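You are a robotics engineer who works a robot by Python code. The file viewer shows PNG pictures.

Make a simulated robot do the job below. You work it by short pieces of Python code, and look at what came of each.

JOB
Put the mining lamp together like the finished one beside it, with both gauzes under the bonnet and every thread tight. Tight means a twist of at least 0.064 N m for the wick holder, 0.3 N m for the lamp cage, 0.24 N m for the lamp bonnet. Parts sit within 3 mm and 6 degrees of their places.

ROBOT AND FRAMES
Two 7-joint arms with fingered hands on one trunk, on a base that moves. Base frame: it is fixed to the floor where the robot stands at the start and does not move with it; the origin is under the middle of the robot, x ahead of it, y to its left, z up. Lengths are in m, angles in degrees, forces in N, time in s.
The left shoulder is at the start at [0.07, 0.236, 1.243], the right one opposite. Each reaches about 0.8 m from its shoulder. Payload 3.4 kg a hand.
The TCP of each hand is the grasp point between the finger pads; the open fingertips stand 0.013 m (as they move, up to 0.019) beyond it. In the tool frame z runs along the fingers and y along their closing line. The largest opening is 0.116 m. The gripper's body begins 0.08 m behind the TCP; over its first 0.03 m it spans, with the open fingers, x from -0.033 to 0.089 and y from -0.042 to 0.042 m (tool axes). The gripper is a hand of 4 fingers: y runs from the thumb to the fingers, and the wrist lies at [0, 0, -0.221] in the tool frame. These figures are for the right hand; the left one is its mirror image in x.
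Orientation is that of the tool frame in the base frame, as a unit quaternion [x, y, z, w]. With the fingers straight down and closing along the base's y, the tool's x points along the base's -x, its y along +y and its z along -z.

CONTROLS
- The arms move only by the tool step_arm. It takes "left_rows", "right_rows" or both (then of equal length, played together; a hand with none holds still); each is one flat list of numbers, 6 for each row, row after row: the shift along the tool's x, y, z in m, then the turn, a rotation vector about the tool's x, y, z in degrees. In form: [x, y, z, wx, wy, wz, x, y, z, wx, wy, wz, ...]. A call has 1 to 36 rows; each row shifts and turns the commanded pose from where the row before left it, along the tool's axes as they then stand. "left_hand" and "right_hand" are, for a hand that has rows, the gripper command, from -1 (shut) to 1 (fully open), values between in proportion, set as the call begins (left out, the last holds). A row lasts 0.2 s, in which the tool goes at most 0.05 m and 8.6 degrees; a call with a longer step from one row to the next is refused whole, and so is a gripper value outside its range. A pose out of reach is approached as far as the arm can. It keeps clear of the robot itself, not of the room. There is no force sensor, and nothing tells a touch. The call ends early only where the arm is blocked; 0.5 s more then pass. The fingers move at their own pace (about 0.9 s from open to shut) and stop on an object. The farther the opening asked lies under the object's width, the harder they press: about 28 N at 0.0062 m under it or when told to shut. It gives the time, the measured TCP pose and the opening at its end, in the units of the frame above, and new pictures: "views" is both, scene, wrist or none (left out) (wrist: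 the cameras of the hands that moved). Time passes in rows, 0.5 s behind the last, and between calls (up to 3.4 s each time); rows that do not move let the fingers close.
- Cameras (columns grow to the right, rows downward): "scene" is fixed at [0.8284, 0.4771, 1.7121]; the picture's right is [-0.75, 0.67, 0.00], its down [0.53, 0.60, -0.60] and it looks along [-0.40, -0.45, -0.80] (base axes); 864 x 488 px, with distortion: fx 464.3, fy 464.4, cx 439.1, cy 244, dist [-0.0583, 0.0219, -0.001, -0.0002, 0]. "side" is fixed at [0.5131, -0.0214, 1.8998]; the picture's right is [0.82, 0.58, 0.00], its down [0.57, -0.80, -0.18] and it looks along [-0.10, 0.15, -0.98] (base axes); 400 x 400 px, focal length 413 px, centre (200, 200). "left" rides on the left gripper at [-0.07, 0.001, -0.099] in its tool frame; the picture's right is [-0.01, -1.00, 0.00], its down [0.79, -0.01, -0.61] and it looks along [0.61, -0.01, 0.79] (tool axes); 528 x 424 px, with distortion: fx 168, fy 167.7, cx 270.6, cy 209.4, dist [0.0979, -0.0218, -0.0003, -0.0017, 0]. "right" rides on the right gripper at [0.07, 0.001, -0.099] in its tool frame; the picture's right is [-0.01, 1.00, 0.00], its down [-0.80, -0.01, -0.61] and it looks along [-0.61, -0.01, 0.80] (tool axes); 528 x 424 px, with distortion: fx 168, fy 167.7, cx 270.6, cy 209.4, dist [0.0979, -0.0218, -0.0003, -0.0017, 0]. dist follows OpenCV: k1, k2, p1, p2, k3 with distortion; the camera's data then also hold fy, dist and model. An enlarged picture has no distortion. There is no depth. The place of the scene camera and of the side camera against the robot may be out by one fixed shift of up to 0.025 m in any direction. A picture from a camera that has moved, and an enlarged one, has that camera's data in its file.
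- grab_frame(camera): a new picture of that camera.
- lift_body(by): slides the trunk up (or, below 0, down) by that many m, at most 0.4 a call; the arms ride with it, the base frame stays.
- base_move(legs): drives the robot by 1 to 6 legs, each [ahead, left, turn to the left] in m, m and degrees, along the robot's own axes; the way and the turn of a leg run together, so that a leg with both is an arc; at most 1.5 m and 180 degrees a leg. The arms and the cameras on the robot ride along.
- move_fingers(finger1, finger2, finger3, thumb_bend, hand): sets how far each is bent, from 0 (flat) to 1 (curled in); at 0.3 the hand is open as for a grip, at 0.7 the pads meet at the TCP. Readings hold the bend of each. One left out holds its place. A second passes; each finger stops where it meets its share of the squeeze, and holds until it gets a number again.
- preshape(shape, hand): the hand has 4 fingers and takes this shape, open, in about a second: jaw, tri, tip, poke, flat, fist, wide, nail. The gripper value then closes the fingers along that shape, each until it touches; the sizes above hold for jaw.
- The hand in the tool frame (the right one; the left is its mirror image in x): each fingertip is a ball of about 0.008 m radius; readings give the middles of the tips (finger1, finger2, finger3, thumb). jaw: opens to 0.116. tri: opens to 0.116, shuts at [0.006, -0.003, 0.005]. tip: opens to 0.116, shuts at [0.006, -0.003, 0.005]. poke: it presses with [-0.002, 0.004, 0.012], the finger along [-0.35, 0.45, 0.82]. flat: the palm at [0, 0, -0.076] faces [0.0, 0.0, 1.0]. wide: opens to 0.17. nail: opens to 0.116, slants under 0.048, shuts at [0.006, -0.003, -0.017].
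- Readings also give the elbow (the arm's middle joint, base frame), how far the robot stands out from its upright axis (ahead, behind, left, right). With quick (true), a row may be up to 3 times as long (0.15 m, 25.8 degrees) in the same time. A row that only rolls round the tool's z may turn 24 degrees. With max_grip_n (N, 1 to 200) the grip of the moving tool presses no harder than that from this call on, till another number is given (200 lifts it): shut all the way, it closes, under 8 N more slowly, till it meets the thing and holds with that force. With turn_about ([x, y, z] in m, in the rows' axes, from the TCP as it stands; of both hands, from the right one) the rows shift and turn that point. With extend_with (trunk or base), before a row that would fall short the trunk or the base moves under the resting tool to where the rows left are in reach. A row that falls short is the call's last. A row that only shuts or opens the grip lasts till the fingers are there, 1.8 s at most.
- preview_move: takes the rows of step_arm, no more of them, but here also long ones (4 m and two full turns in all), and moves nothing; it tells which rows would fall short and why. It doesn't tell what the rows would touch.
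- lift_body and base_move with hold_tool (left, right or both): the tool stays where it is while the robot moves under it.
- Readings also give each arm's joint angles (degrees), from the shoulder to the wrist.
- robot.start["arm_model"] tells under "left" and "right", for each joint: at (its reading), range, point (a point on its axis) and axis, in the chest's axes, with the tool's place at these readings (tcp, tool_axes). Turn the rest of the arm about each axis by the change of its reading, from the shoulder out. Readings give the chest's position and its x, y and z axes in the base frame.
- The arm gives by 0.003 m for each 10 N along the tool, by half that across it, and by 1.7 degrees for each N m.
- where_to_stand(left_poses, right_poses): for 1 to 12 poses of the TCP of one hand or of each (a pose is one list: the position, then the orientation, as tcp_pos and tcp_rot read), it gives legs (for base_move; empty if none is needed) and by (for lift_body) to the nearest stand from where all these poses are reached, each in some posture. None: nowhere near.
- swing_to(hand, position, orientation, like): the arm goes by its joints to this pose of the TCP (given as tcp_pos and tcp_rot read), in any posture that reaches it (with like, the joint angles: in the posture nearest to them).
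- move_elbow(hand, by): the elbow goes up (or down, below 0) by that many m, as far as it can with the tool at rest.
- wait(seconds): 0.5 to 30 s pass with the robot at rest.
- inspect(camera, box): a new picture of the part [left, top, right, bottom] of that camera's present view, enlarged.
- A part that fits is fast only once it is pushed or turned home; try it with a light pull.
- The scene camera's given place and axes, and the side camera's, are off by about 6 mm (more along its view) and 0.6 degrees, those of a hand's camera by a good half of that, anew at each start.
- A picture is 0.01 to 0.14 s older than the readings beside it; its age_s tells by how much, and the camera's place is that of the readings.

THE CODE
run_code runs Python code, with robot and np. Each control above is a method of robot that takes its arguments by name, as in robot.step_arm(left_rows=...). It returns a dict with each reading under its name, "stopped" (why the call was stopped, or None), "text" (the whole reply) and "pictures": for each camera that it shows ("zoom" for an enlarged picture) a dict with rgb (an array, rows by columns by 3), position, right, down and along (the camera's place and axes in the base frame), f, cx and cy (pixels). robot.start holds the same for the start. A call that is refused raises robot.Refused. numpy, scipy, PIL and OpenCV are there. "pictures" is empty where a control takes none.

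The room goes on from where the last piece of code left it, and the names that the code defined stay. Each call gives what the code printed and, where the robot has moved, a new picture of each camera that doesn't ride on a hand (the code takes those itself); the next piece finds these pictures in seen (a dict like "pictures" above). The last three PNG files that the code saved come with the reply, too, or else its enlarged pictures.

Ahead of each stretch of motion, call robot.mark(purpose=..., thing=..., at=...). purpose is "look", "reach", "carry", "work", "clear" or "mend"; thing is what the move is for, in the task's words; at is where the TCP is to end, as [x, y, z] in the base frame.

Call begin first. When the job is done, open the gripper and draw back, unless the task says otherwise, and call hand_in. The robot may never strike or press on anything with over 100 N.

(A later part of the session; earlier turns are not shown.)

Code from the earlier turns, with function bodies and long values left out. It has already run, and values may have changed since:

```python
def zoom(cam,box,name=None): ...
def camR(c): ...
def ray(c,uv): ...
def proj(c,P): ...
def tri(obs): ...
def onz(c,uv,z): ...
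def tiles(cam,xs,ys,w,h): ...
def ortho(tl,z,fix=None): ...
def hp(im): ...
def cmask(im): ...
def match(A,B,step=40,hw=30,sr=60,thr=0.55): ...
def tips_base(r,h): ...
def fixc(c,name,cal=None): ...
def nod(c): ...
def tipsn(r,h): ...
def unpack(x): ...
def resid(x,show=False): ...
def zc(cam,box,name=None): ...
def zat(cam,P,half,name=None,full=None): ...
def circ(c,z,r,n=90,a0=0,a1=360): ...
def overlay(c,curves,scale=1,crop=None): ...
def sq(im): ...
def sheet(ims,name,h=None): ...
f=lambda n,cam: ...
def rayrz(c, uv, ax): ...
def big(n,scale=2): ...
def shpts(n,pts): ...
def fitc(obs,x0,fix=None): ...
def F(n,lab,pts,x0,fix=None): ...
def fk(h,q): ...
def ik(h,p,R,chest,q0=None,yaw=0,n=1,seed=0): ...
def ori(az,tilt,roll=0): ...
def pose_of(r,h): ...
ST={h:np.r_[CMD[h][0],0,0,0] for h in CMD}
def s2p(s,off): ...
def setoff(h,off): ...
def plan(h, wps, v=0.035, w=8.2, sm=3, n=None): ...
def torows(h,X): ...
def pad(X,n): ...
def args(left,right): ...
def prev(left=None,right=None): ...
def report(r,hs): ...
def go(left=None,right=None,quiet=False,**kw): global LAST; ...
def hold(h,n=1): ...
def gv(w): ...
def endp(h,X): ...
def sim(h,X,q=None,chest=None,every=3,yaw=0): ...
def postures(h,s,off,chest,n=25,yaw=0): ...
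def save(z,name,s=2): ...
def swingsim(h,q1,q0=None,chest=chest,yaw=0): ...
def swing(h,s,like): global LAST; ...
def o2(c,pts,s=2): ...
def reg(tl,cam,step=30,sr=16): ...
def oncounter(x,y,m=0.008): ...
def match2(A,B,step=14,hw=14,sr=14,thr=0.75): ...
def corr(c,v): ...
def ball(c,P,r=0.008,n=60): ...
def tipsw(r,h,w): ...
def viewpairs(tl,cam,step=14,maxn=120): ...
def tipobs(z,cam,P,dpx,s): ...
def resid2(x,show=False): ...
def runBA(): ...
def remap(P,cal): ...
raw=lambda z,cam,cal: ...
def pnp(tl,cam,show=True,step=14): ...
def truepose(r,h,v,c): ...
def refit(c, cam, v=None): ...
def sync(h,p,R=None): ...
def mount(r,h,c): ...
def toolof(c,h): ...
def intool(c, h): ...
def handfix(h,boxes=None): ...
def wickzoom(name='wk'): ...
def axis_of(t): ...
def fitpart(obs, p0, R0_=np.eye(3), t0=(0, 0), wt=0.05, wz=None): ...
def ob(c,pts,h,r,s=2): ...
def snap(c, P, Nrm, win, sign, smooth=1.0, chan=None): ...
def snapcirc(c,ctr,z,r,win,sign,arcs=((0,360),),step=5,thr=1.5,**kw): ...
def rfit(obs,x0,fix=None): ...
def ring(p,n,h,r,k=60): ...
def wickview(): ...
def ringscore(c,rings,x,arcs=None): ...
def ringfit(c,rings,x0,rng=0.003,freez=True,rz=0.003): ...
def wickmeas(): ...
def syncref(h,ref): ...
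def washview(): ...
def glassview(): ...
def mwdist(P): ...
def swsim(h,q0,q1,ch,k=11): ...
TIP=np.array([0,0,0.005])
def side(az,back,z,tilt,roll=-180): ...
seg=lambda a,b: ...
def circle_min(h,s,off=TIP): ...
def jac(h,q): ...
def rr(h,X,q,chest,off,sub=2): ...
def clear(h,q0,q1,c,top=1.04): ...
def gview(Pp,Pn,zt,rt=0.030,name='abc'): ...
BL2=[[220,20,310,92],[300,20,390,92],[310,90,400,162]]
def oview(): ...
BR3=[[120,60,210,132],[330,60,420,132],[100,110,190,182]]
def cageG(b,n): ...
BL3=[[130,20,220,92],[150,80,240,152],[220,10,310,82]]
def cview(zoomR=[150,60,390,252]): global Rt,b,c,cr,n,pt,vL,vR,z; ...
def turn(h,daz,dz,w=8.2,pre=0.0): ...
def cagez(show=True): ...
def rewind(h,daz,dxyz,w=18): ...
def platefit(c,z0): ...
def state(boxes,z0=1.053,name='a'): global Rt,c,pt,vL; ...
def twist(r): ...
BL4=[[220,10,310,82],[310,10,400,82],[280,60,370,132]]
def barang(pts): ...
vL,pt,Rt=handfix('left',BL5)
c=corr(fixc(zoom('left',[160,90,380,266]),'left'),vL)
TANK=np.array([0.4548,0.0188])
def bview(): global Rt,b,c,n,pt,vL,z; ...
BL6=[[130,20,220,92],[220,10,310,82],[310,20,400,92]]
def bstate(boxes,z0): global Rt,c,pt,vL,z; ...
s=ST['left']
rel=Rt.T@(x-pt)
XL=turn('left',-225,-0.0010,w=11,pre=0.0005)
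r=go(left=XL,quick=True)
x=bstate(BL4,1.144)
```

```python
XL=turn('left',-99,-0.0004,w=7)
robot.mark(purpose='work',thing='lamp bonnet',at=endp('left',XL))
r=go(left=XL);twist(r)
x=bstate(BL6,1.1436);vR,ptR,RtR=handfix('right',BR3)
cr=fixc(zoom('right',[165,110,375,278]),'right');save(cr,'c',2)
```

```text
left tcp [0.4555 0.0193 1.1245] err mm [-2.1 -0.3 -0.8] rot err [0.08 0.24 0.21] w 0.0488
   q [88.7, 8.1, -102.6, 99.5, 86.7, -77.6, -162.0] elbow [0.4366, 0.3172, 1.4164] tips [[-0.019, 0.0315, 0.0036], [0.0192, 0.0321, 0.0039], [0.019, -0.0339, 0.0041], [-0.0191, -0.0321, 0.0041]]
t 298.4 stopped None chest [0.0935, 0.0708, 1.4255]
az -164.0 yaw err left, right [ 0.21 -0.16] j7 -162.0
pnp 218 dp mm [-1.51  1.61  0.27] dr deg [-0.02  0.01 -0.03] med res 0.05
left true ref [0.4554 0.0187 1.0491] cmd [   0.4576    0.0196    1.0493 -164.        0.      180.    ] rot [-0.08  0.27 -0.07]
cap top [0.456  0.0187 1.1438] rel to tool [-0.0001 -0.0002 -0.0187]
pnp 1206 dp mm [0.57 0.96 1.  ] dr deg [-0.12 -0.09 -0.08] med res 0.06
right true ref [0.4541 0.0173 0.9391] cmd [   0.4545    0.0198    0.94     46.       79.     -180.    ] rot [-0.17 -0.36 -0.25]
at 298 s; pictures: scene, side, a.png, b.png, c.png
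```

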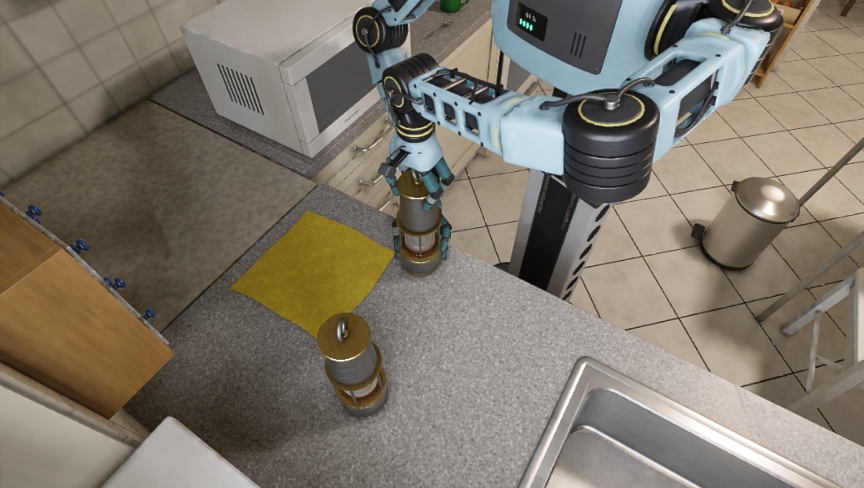

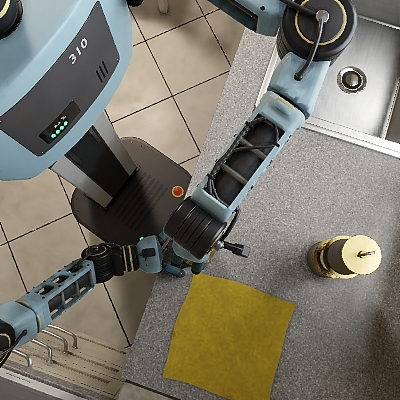

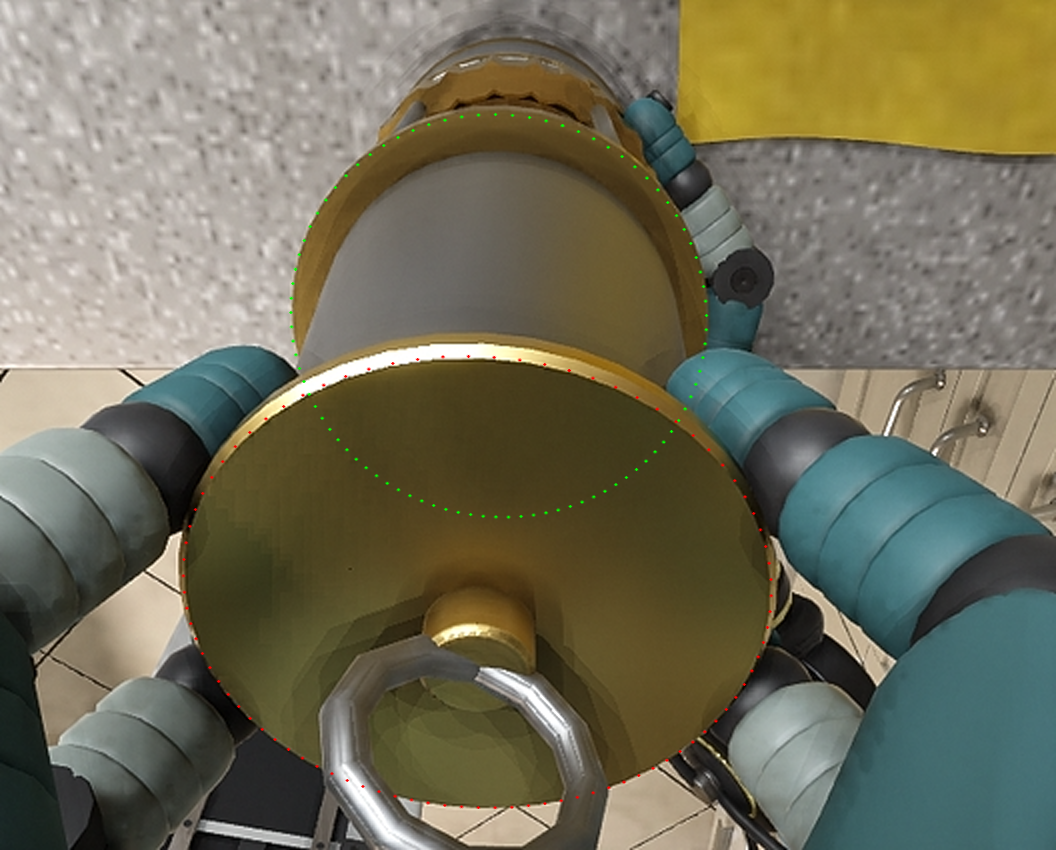

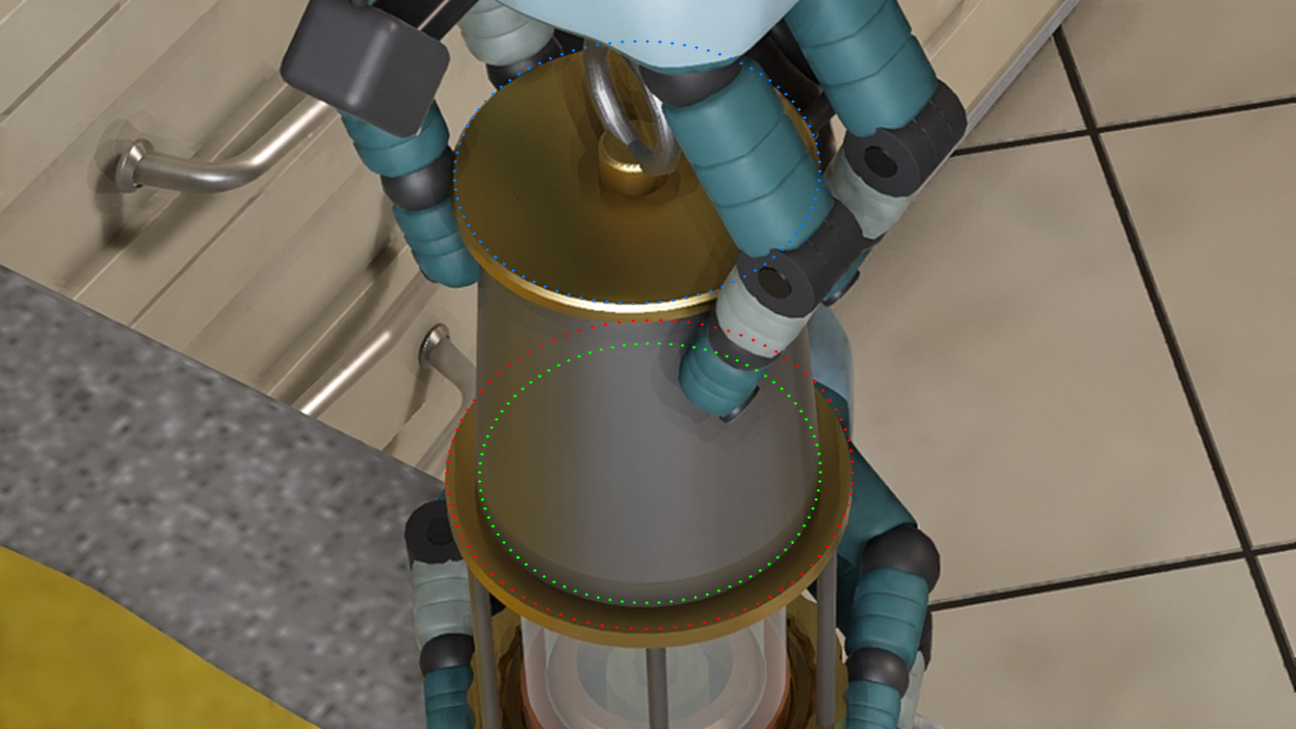

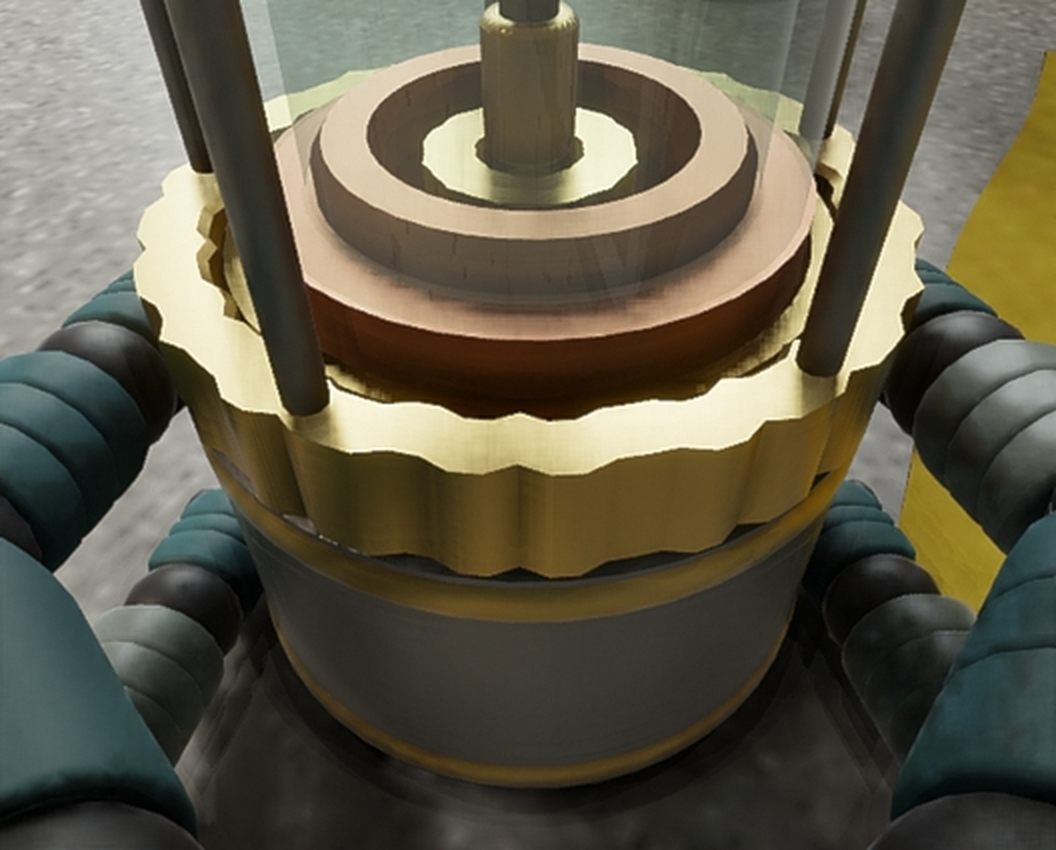

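```python
setoff('left',[0,0,0.076]);s=ST['left'];print(s)
XL=rewind('left',144,[0.4574-s[0],0.0194-s[1],0.0])
robot.mark(purpose='work',thing='lamp bonnet',at=endp('left',XL))
r=go(left=XL,left_hand=gv(0.07),quick=True);twist(r)
r=go(left=hold('left',3),left_hand=-1,max_grip_n=20);twist(r)
x=bstate(BL2,1.1438);rel=Rt.T@(x-pt);save(c,'c',2)
assert abs(rel[0])<0.003 and abs(rel[1])<0.003
setoff('left',[rel[0],rel[1],0.076])
XL=turn('left',-35,-0.0001,w=5,pre=0.0005)
robot.mark(purpose='work',thing='lamp bonnet',at=endp('left',XL))
r=go(left=XL);twist(r)
x=bstate(BL4,1.1436);vR,ptR,RtR=handfix('right',BR3)
```

```text
[   0.4576    0.0196    1.0493 -164.        0.      180.    ]
left tcp [0.4556 0.0211 1.127 ] err mm [-1.8  1.7  1.7] rot err [ 0.04  0.23 -0.15] w 0.0694
   q [88.2, 8.7, -100.8, 99.9, 86.4, -79.4, -18.4] elbow [0.4309, 0.3189, 1.4084] tips [[-0.019, 0.0431, 0.0042], [0.0187, 0.0436, 0.0035], [0.0195, -0.0447, 0.0043], [-0.0198, -0.0447, 0.0045]]
t 302.3 stopped None chest [0.0937, 0.0694, 1.4211]
az -20.0 yaw err left, right [-0.15 -0.16] j7 -18.4
left tcp [0.4554 0.0207 1.1265] err mm [-2.   1.3  1.2] rot err [ 0.04  0.23 -0.15] w 0.0468
   q [88.2, 8.6, -100.9, 99.9, 86.3, -79.4, -18.3] elbow [0.4309, 0.3189, 1.4084] tips [[-0.0185, 0.0333, 0.0044], [0.0193, 0.0327, 0.0037], [0.0186, -0.0306, 0.0042], [-0.0204, -0.0297, 0.004]]
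t 304.5 stopped None chest [0.0939, 0.0691, 1.4211]
az -20.0 yaw err left, right [-0.15  0.05] j7 -18.3
pnp 286 dp mm [-2.09 -1.7   0.19] dr deg [ 0.09  0.02 -0.06] med res 0.05
left true ref [0.4556 0.0204 1.0508] cmd [  0.4574   0.0194   1.0493 -20.       0.     180.    ] rot [ 0.25  0.16 -0.36]
cap top [0.455  0.0186 1.1437] rel to tool [-0.0003  0.0017 -0.0169]
left tcp [0.4563 0.0203 1.1261] err mm [-1.8  1.6  1.4] rot err [ 0.31  0.1  -0.03] w 0.0468
   q [88.2, 8.1, -101.4, 99.4, 86.2, -79.1, -53.2] elbow [0.432, 0.3209, 1.4081] tips [[-0.0185, 0.0333, 0.0044], [0.0193, 0.0327, 0.0037], [0.0186, -0.0306, 0.0042], [-0.0204, -0.0297, 0.004]]
t 306.7 stopped None chest [0.0933, 0.0692, 1.4221]
az -55.0 yaw err left, right [-0.03  0.05] j7 -53.2
pnp 391 dp mm [-2.36 -0.65 -0.08] dr deg [-0.    0.1   0.02] med res 0.05
left true ref [0.4548 0.0191 1.0505] cmd [  0.4566   0.0179   1.0487 -55.       0.     180.    ] rot [ 0.37  0.07 -0.19]
cap top [0.4551 0.0186 1.1433] rel to tool [-0.0002  0.0015 -0.0168]
pnp 1252 dp mm [ 0.48 -0.19  0.22] dr deg [ 0.01 -0.05  0.02] med res 0.05
right true ref [0.454  0.0174 0.939 ] cmd [   0.4545    0.0198    0.94     46.       79.     -180.    ] rot [-0.2  -0.37 -0.29]
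at 307 s; pictures: scene, side, c.png, a.png, b.png
```

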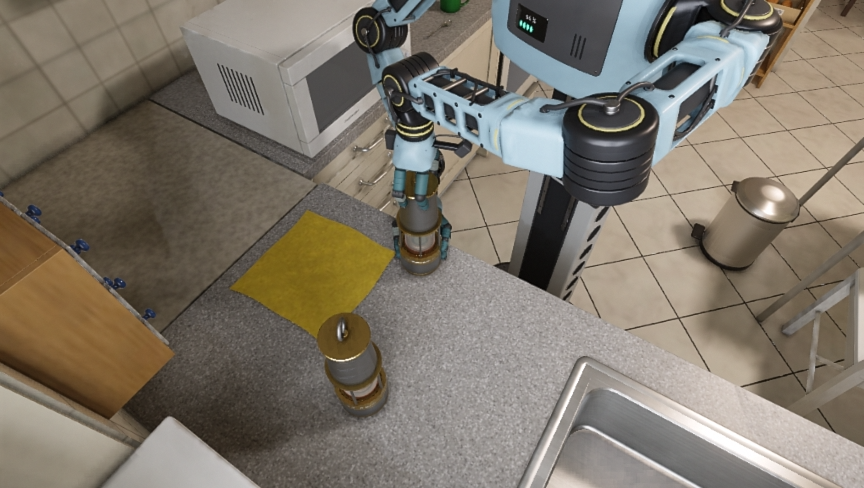

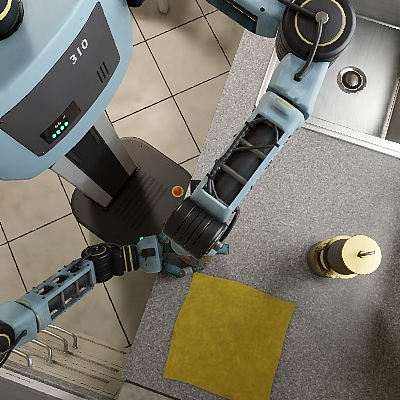

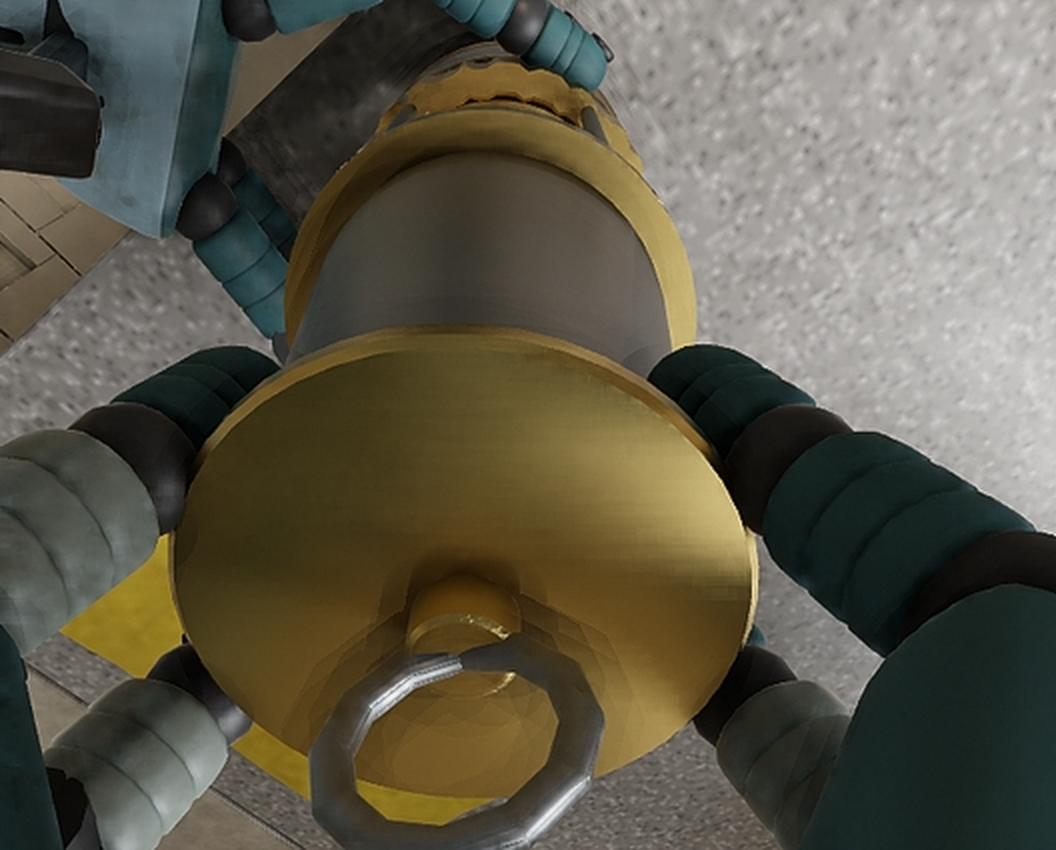

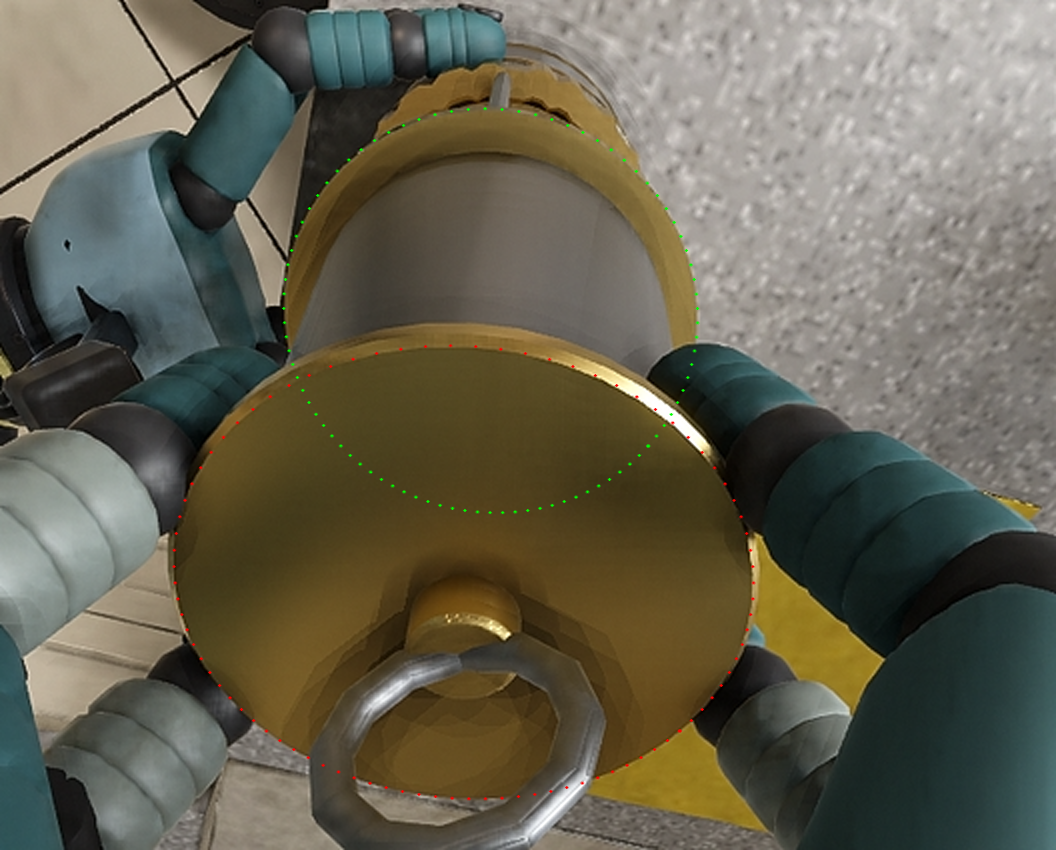

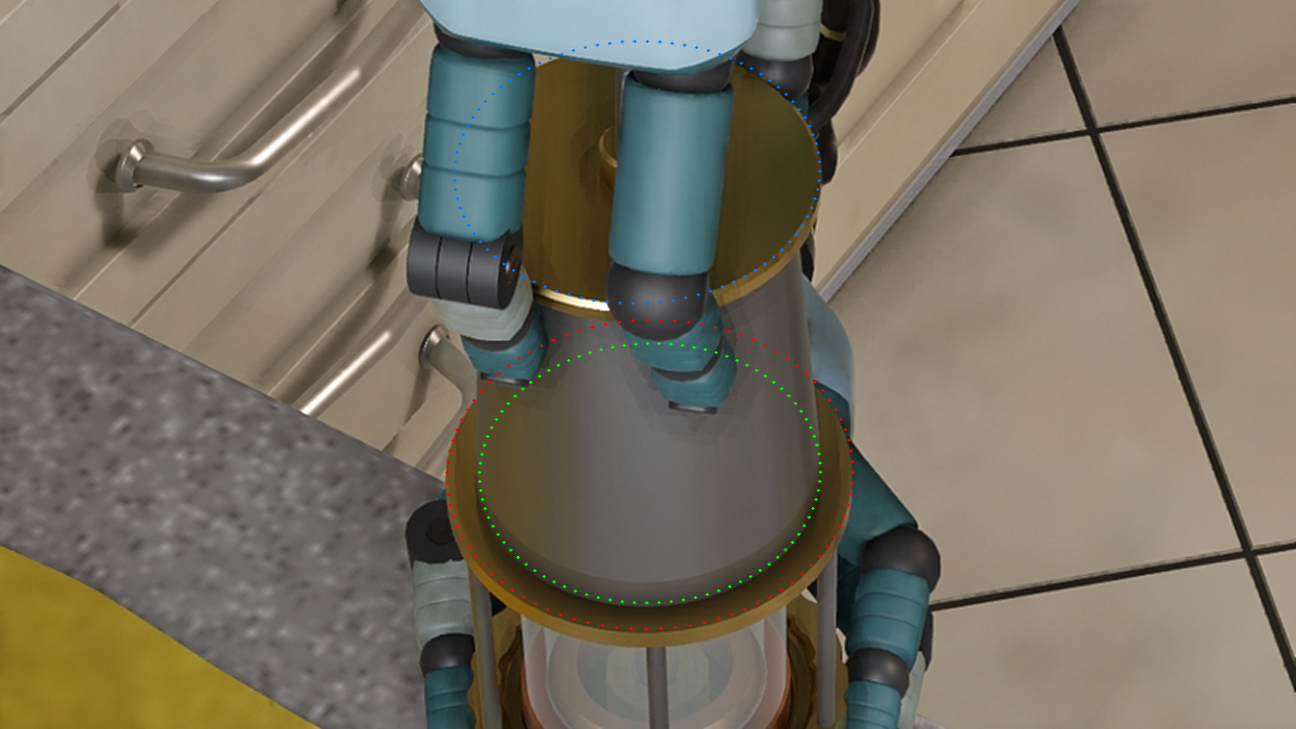

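```python
XL=turn('left',-40,-0.0001,w=6)
robot.mark(purpose='work',thing='lamp bonnet',at=endp('left',XL))
r=go(left=XL);twist(r)
x=bstate(BL4,1.1433);vR,ptR,RtR=handfix('right',BR3)
```

```text
left tcp [0.4557 0.0188 1.1253] err mm [-2.5  1.3  0.7] rot err [0.08 0.08 0.06] w 0.0468
   q [88.3, 8.0, -101.8, 99.5, 86.1, -78.5, -92.9] elbow [0.433, 0.315, 1.4126] tips [[-0.0187, 0.0325, 0.0034], [0.0193, 0.0327, 0.0037], [0.0186, -0.0306, 0.0042], [-0.0189, -0.0306, 0.0038]]
t 309.1 stopped None chest [0.0932, 0.0696, 1.4259]
az -95.0 yaw err left, right [ 0.06 -0.11] j7 -92.9
pnp 363 dp mm [-1.13  0.15  0.18] dr deg [-0.02 -0.01  0.  ] med res 0.04
left true ref [0.4553 0.0187 1.0506] cmd [  0.4566   0.0179   1.0486 -95.       0.     180.    ] rot [ 0.07 -0.1  -0.03]
cap top [0.4552 0.0182 1.1432] rel to tool [ 0.      0.0016 -0.0166]
pnp 872 dp mm [ 2.27 -0.72  1.1 ] dr deg [ 0.   -0.03 -0.13] med res 0.06
right true ref [0.4539 0.017  0.9393] cmd [   0.4545    0.0198    0.94     46.       79.     -180.    ] rot [ 0.01 -0.24 -0.29]
at 309 s; pictures: scene, side, a.png, b.png
```

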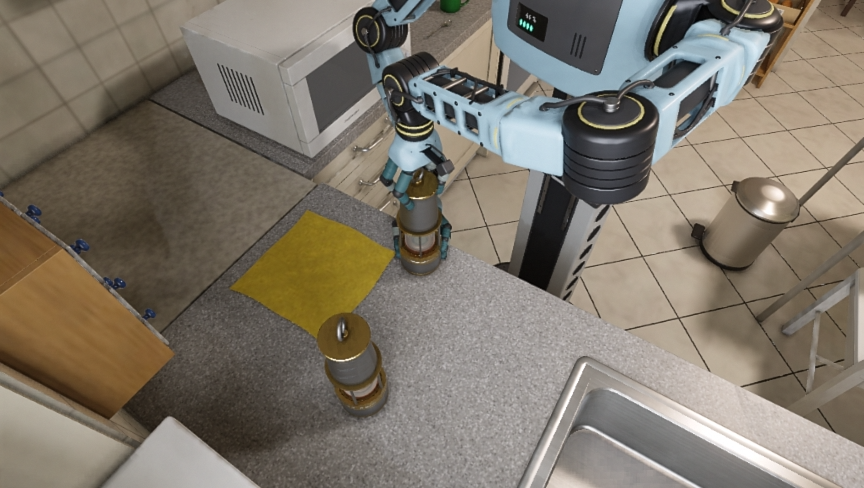

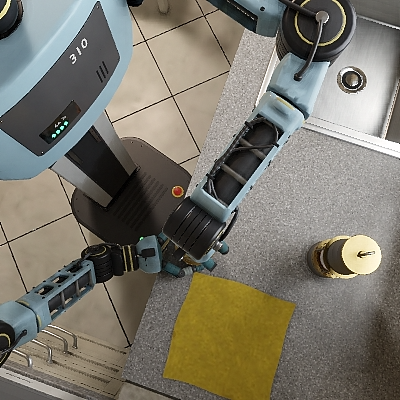

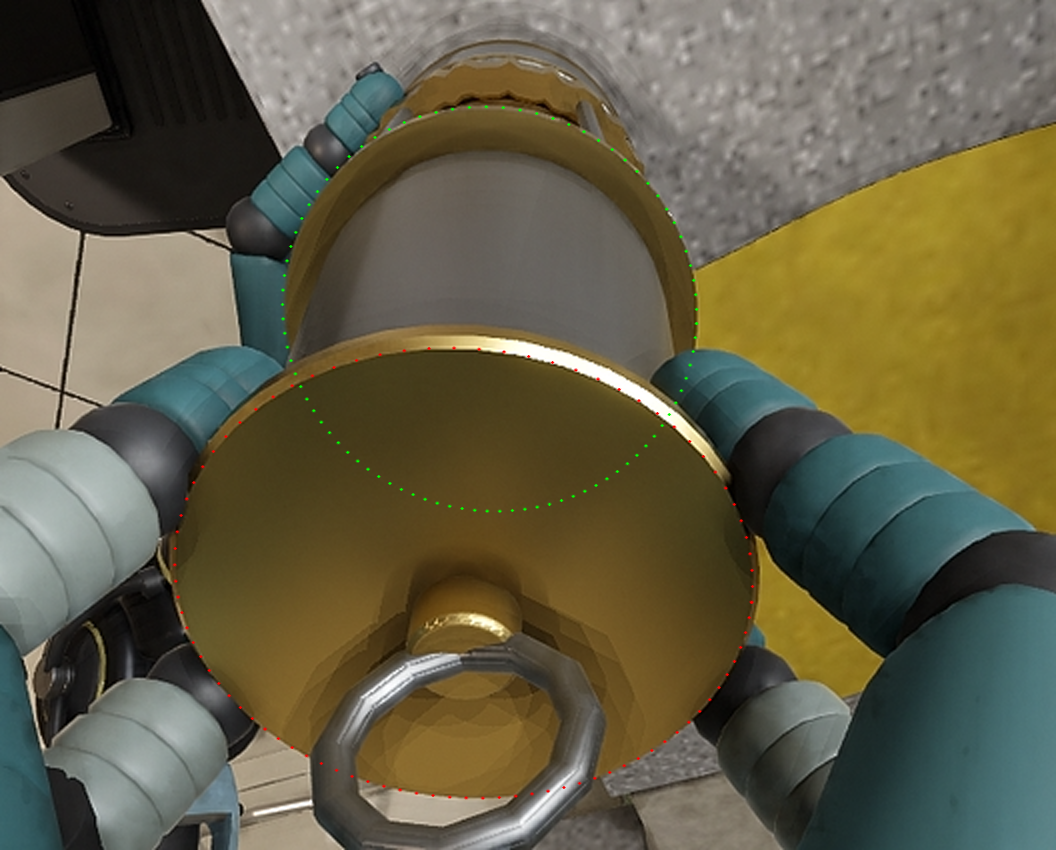

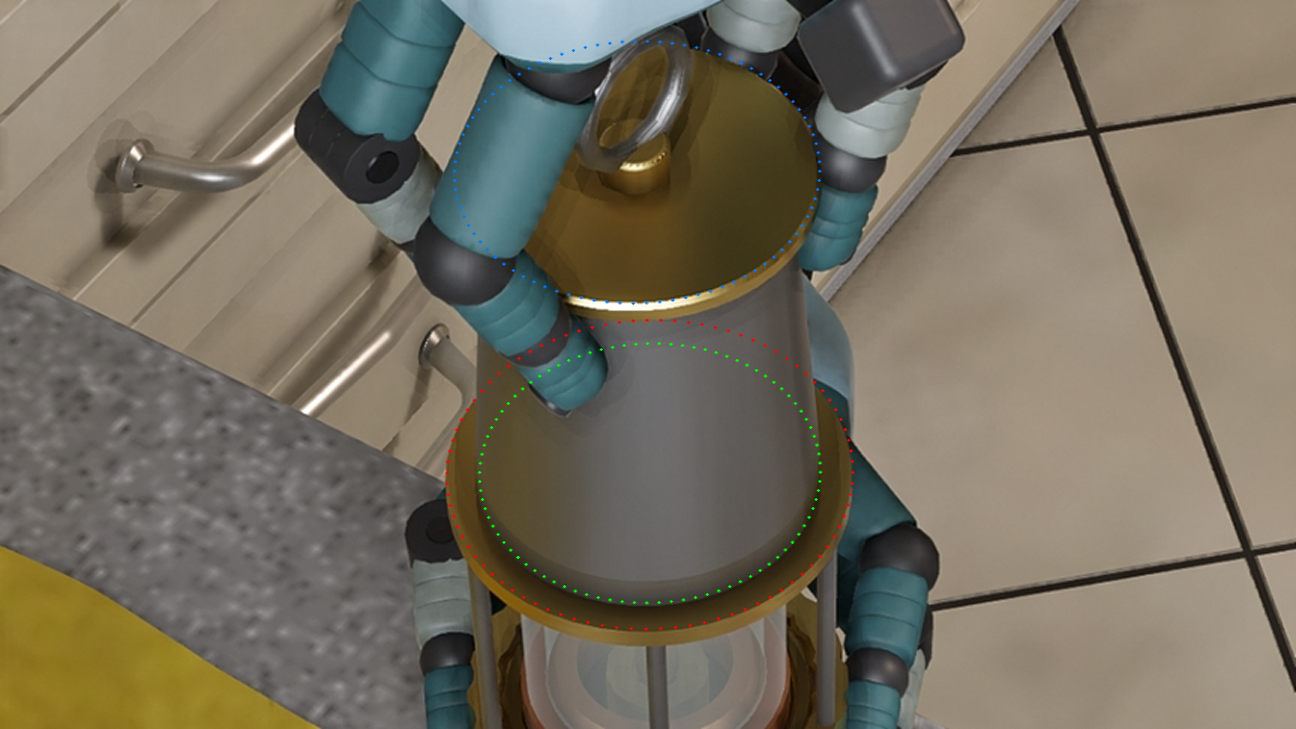

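```python
XL=turn('left',-35,-0.0001,w=5)
robot.mark(purpose='work',thing='lamp bonnet',at=endp('left',XL))
r=go(left=XL);twist(r)
x=bstate([[220,10,310,82],[130,20,220,92],[290,10,380,82]],1.1431);vR,ptR,RtR=handfix('right',BR3)
cr=fixc(zoom('right',[165,110,375,278]),'right');save(cr,'c',2)
```

```text
left tcp [0.4556 0.0181 1.1263] err mm [-2.   1.5  1.8] rot err [-0.11 -0.3   0.67] w 0.0469
   q [88.4, 7.8, -102.2, 99.3, 86.0, -78.0, -127.2] elbow [0.4332, 0.3171, 1.4136] tips [[-0.0197, 0.0324, 0.0037], [0.0193, 0.0327, 0.0037], [0.0186, -0.0306, 0.0042], [-0.0189, -0.0306, 0.0038]]
t 311.6 stopped None chest [0.0926, 0.0699, 1.428]
az -130.0 yaw err left, right [ 0.67 -0.63] j7 -127.2
pnp 259 dp mm [-1.95  0.05 -0.74] dr deg [-0.01 -0.03 -0.08] med res 0.04
left true ref [0.4558 0.0186 1.0502] cmd [   0.4566    0.0179    1.0485 -130.        0.      180.    ] rot [-0.12 -0.27  0.59]
cap top [0.4554 0.0186 1.1432] rel to tool [-0.0001  0.0016 -0.0169]
pnp 1281 dp mm [-0.09  0.43 -0.74] dr deg [ 0.02 -0.01 -0.05] med res 0.05
right true ref [0.4542 0.0172 0.9393] cmd [   0.4545    0.0198    0.94     46.       79.     -180.    ] rot [ 0.01 -0.25 -0.85]
at 312 s; pictures: scene, side, a.png, b.png, c.png
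```

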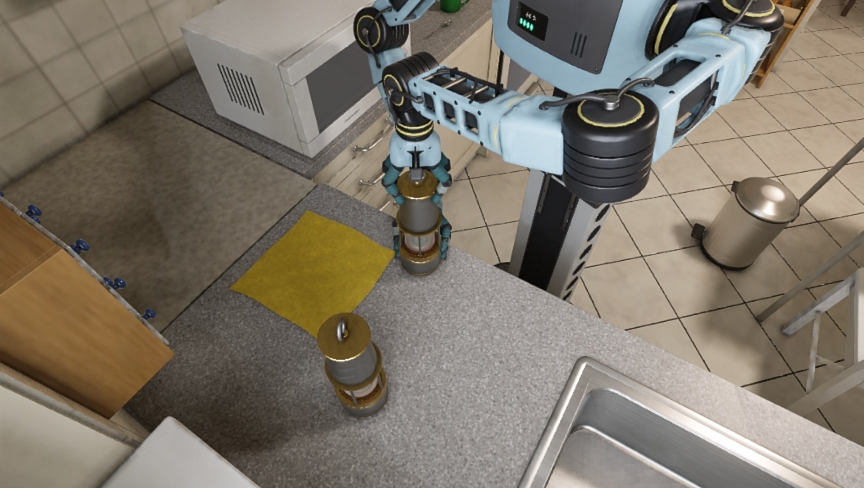

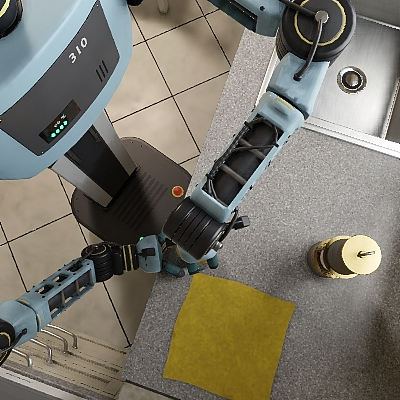

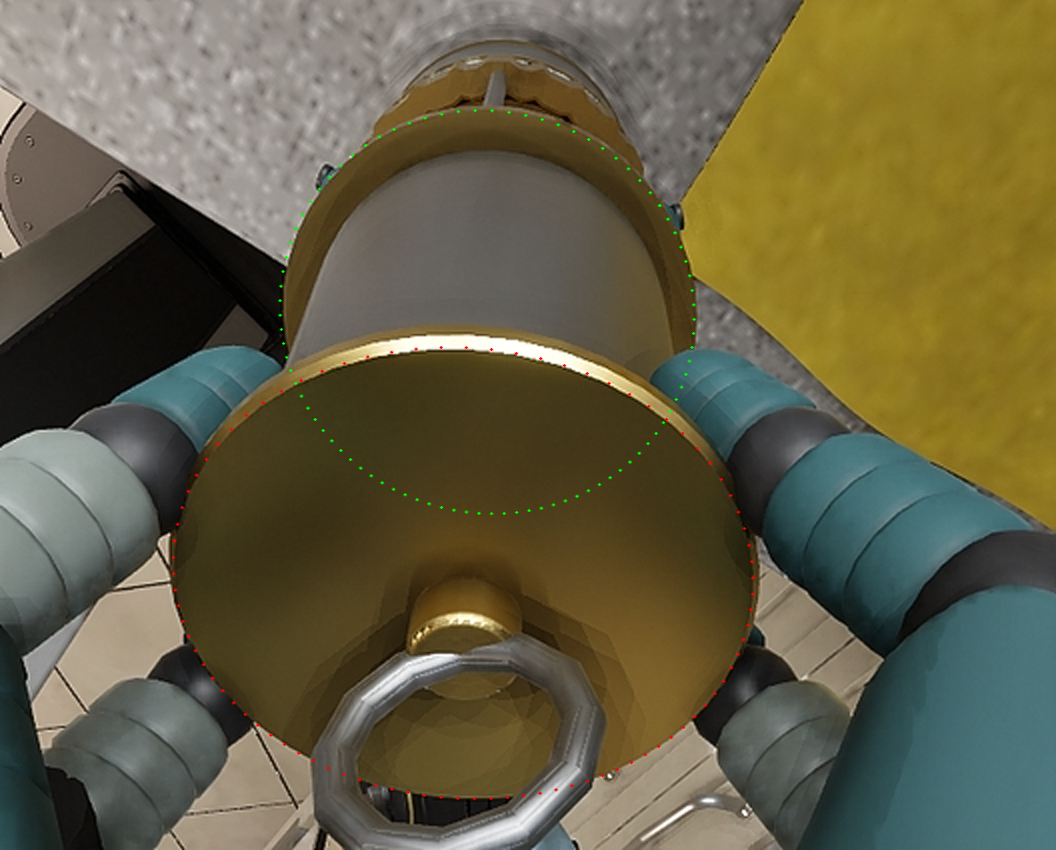

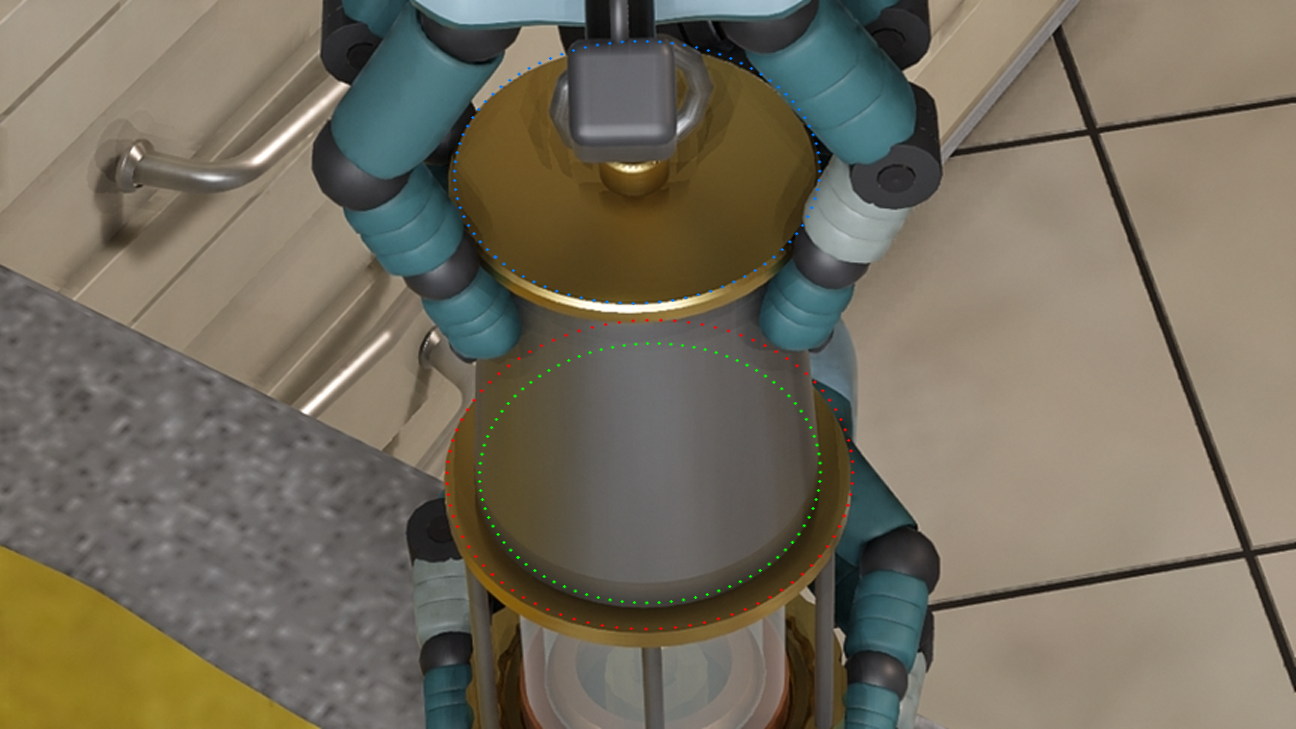

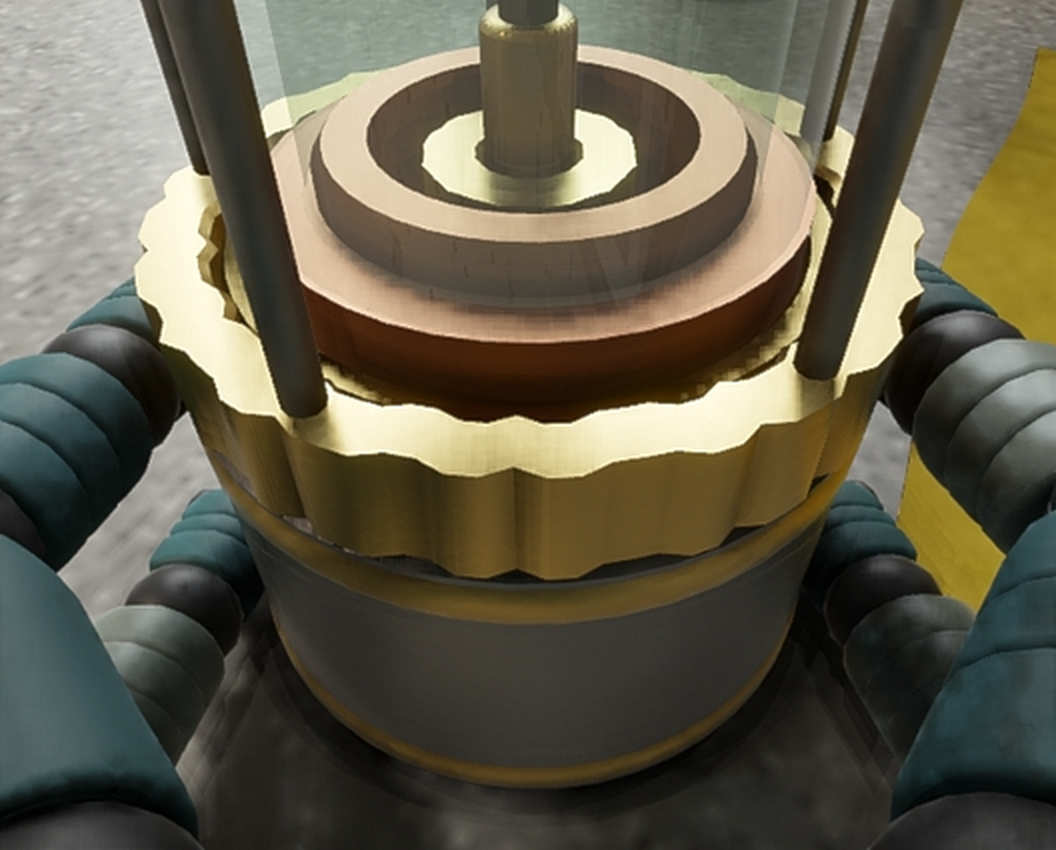

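```python
setoff('left',TIP);s=ST['left'].copy();print(s)
robot.mark(purpose='clear',thing='lamp bonnet',at=endp('left',hold('left')))
r=go(left=plan('left',[s+[0,0,0.001,1.0,0,0]],n=3),left_hand=gv(0.092));twist(r)
assert r['left_gripper_width']>0.085
s=ST['left'].copy()
XL=plan('left',[([s[0],s[1],1.21,s[3],0,180],0.025),[0.445,0.09,1.215,s[3]+8,0,180],[0.42,0.22,1.19,s[3]+25,0,180]],v=0.035)
sR=ST['right'].copy()
XR=plan('right',[(sR+[0,0,0.004,0,0,0],0.002),(side(46,0.06,0.955,79),0.018),side(48,0.16,0.985,78)],v=0.028)
XR=np.vstack([hold('right',2),XR])
print(XL[:,:4].round(3));print(XR[:,:3].round(3));sim('left',XL);sim('right',XR);pv=prev(XL,XR)
```

```text
[   0.4576    0.0166    1.1195 -130.        0.      180.    ]
left tcp [0.455  0.0173 1.1274] err mm [-2.6  0.7  1.9] rot err [-0.1  -0.05 -0.18] w 0.0911
   q [88.4, 7.7, -102.0, 99.2, 86.2, -78.2, -127.2] elbow [0.4332, 0.3171, 1.4136] tips [[-0.0182, 0.0554, 0.0055], [0.0185, 0.0545, 0.0054], [0.0188, -0.054, 0.0045], [-0.0198, -0.0546, 0.004]]
t 312.8 stopped None chest [0.0923, 0.0695, 1.428]
az -129.0 yaw err left, right [-0.18 -0.37] j7 -127.2
[[   0.458    0.017    1.128 -129.   ]
 [   0.458    0.017    1.144 -129.   ]
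 [   0.458    0.017    1.168 -129.   ]
 [   0.457    0.019    1.19  -128.695]
 [   0.455    0.033    1.205 -127.194]
 [   0.451    0.058    1.213 -124.491]
 [   0.445    0.091    1.212 -120.686]
 [   0.439    0.123    1.209 -116.669]
 [   0.432    0.155    1.202 -112.446]
 [   0.426    0.188    1.196 -108.223]
 [   0.422    0.209    1.192 -105.408]
 [   0.42     0.22     1.19  -104.   ]]
[[ 0.454  0.02   0.94 ]
 [ 0.454  0.02   0.94 ]
 [ 0.454  0.02   0.941]
 [ 0.454  0.02   0.942]
 [ 0.451  0.017  0.944]
 [ 0.445  0.009  0.946]
 [ 0.434 -0.002  0.949]
 [ 0.423 -0.014  0.952]
 [ 0.41  -0.028  0.957]
 [ 0.396 -0.044  0.963]
 [ 0.38  -0.063  0.97 ]
 [ 0.364 -0.082  0.978]
 [ 0.353 -0.094  0.983]
 [ 0.348 -0.1    0.985]]
0 0.0 [  89.    8. -102.   98.   87.  -79. -128.] elb [0.434 0.314 1.416] wr [0.458 0.017 1.355]
3 0.0 [  94.   10.  -96.  101.   93.  -84. -128.] elb [0.433 0.322 1.445] wr [0.457 0.019 1.417]
6 0.0 [  97.   25.  -94.  116.   95.  -86. -120.] elb [0.418 0.394 1.457] wr [0.445 0.091 1.438]
9 0.0 [  97.   47.  -98.  131.   92.  -85. -114.] elb [0.366 0.485 1.449] wr [0.426 0.188 1.423]
11 0.0 [  96.   55.  -99.  135.   90.  -85. -114.] elb [0.339 0.513 1.444] wr [0.42  0.22  1.416]
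0 0.0 [  30.   40. -108.   84. -100.  -49. -123.] elb [ 0.266 -0.321  1.226] wr [ 0.3   -0.14   0.983]
3 0.0 [  30.   40. -108.   85. -100.  -48. -123.] elb [ 0.266 -0.322  1.227] wr [ 0.3   -0.14   0.985]
6 0.0 [  29.   45. -109.   89. -101.  -50. -124.] elb [ 0.256 -0.341  1.238] wr [ 0.28  -0.161  0.993]
9 0.0 [  29.   54. -113.   96. -106.  -54. -122.] elb [ 0.237 -0.372  1.262] wr [ 0.243 -0.206  1.007]
12 0.0 [  29.   64. -117.  101. -114.  -58. -119.] elb [ 0.216 -0.403  1.297] wr [ 0.204 -0.258  1.029]
13 0.0 [  29.   66. -118.  102. -115.  -58. -119.] elb [ 0.213 -0.406  1.302] wr [ 0.2   -0.265  1.032]
14 rows: every row is in reach
left fingertips at the last pose, as now bent (base frame): [[0.371, 0.253, 1.191], [0.363, 0.216, 1.191], [0.467, 0.189, 1.19], [0.477, 0.226, 1.191]]
right fingertips at the last pose, as now bent (base frame): [[0.385, -0.129, 1.004], [0.38, -0.135, 0.967], [0.31, -0.072, 0.967], [0.315, -0.066, 1.003]]
at 313 s; pictures: scene, side
```

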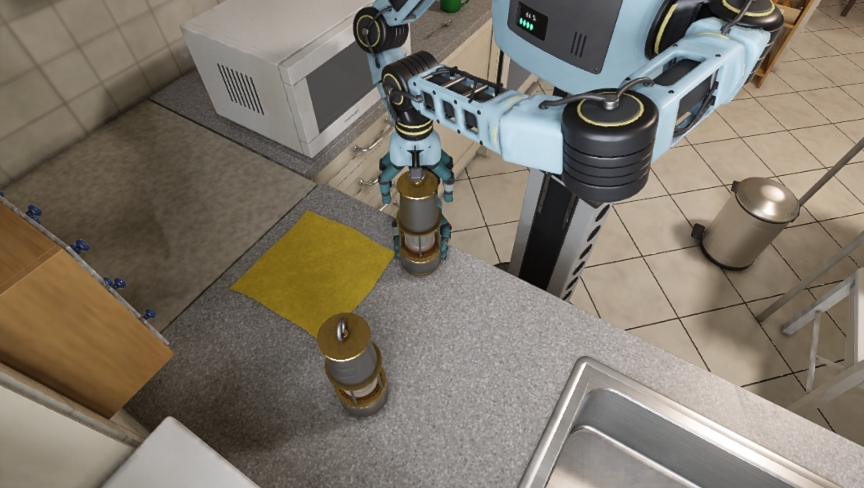

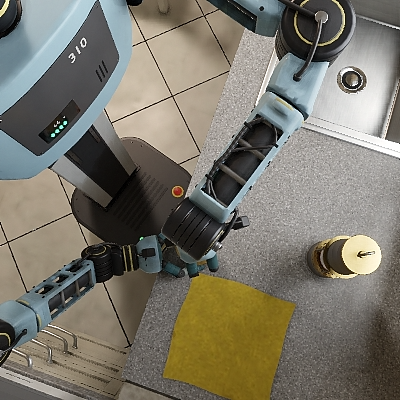

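```python
robot.mark(purpose='clear',thing='mining lamp',at=endp('left',XL))
r=go(left=XL,right=XR,right_hand=gv(0.106))
try:
    print(r['text'])
except Exception as e:
    print(r, e)
z=zat('scene',(*TANK,1.04),0.15);save(z,'a',1.5)
```

```text
left tcp [0.4185 0.2209 1.1962] err mm [-1.5  0.9  1.2] rot err [-0.19  0.43 -0.38] w 0.0911
   q [96.2, 55.5, -97.4, 136.0, 91.0, -85.7, -114.0] elbow [0.339, 0.5154, 1.4399] tips [[-0.0188, 0.0541, 0.0042], [0.0185, 0.0545, 0.0054], [0.0188, -0.054, 0.0045], [-0.0198, -0.0546, 0.004]]
right tcp [ 0.3443 -0.1024  0.9856] err mm [-0.2  1.3 -0.4] rot err [0.07 0.3  0.14] w 0.1074
   q [27.5, 66.8, -116.4, 102.8, -115.9, -57.5, -118.5] elbow [0.2096, -0.4064, 1.3044] tips [[0.0184, 0.0608, 0.0049], [-0.0186, 0.0605, 0.0053], [-0.0186, -0.0612, 0.0049], [0.0189, -0.0613, 0.0047]]
t 316.7 stopped None chest [0.0917, 0.0707, 1.4245]
time: 316.7
left_tcp_pos: [0.4185, 0.2209, 1.1962]
left_tcp_rot: [-0.613, 0.79, 0.001, -0.004]
left_gripper_width: 0.0911
left_shape: jaw
left_bend: [0.38, 0.38, 0.38, 0.39]
left_fingertips: [[-0.0188, 0.0541, 0.0042], [0.0185, 0.0545, 0.0054], [0.0188, -0.054, 0.0045], [-0.0198, -0.0546, 0.004]]
left_joint angles: [96.2, 55.5, -97.4, 136.0, 91.0, -85.7, -114.0]
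left_elbow: [0.339, 0.5154, 1.4399]
right_tcp_pos: [0.3443, -0.1024, 0.9856]
right_tcp_rot: [0.711, 0.316, 0.573, -0.258]
right_gripper_width: 0.1074
right_shape: jaw
right_bend: [0.33, 0.33, 0.34, 0.33]
right_fingertips: [[0.0184, 0.0608, 0.0049], [-0.0186, 0.0605, 0.0053], [-0.0186, -0.0612, 0.0049], [0.0189, -0.0613, 0.0047]]
right_joint angles: [27.5, 66.8, -116.4, 102.8, -115.9, -57.5, -118.5]
right_elbow: [0.2096, -0.4064, 1.3044]
left joints allow a turn about the tool's z of: [50.0, -280.0]
right joints allow a turn about the tool's z of: [290.0, -50.0]
trunk travel left (down, up): [-0.933, 0.007]
robot x, y, heading: [0.0935, 0.0742, -0.2]
stands out: [0.403, 0.263, 0.509, 0.548]
chest position: [0.0917, 0.0707, 1.4245]
chest axes: [[1.0, -0.0008, -0.0015], [0.0008, 1.0, 0.0004], [0.0015, -0.0004, 1.0]]
at 317 s; pictures: scene, side, a.png
```

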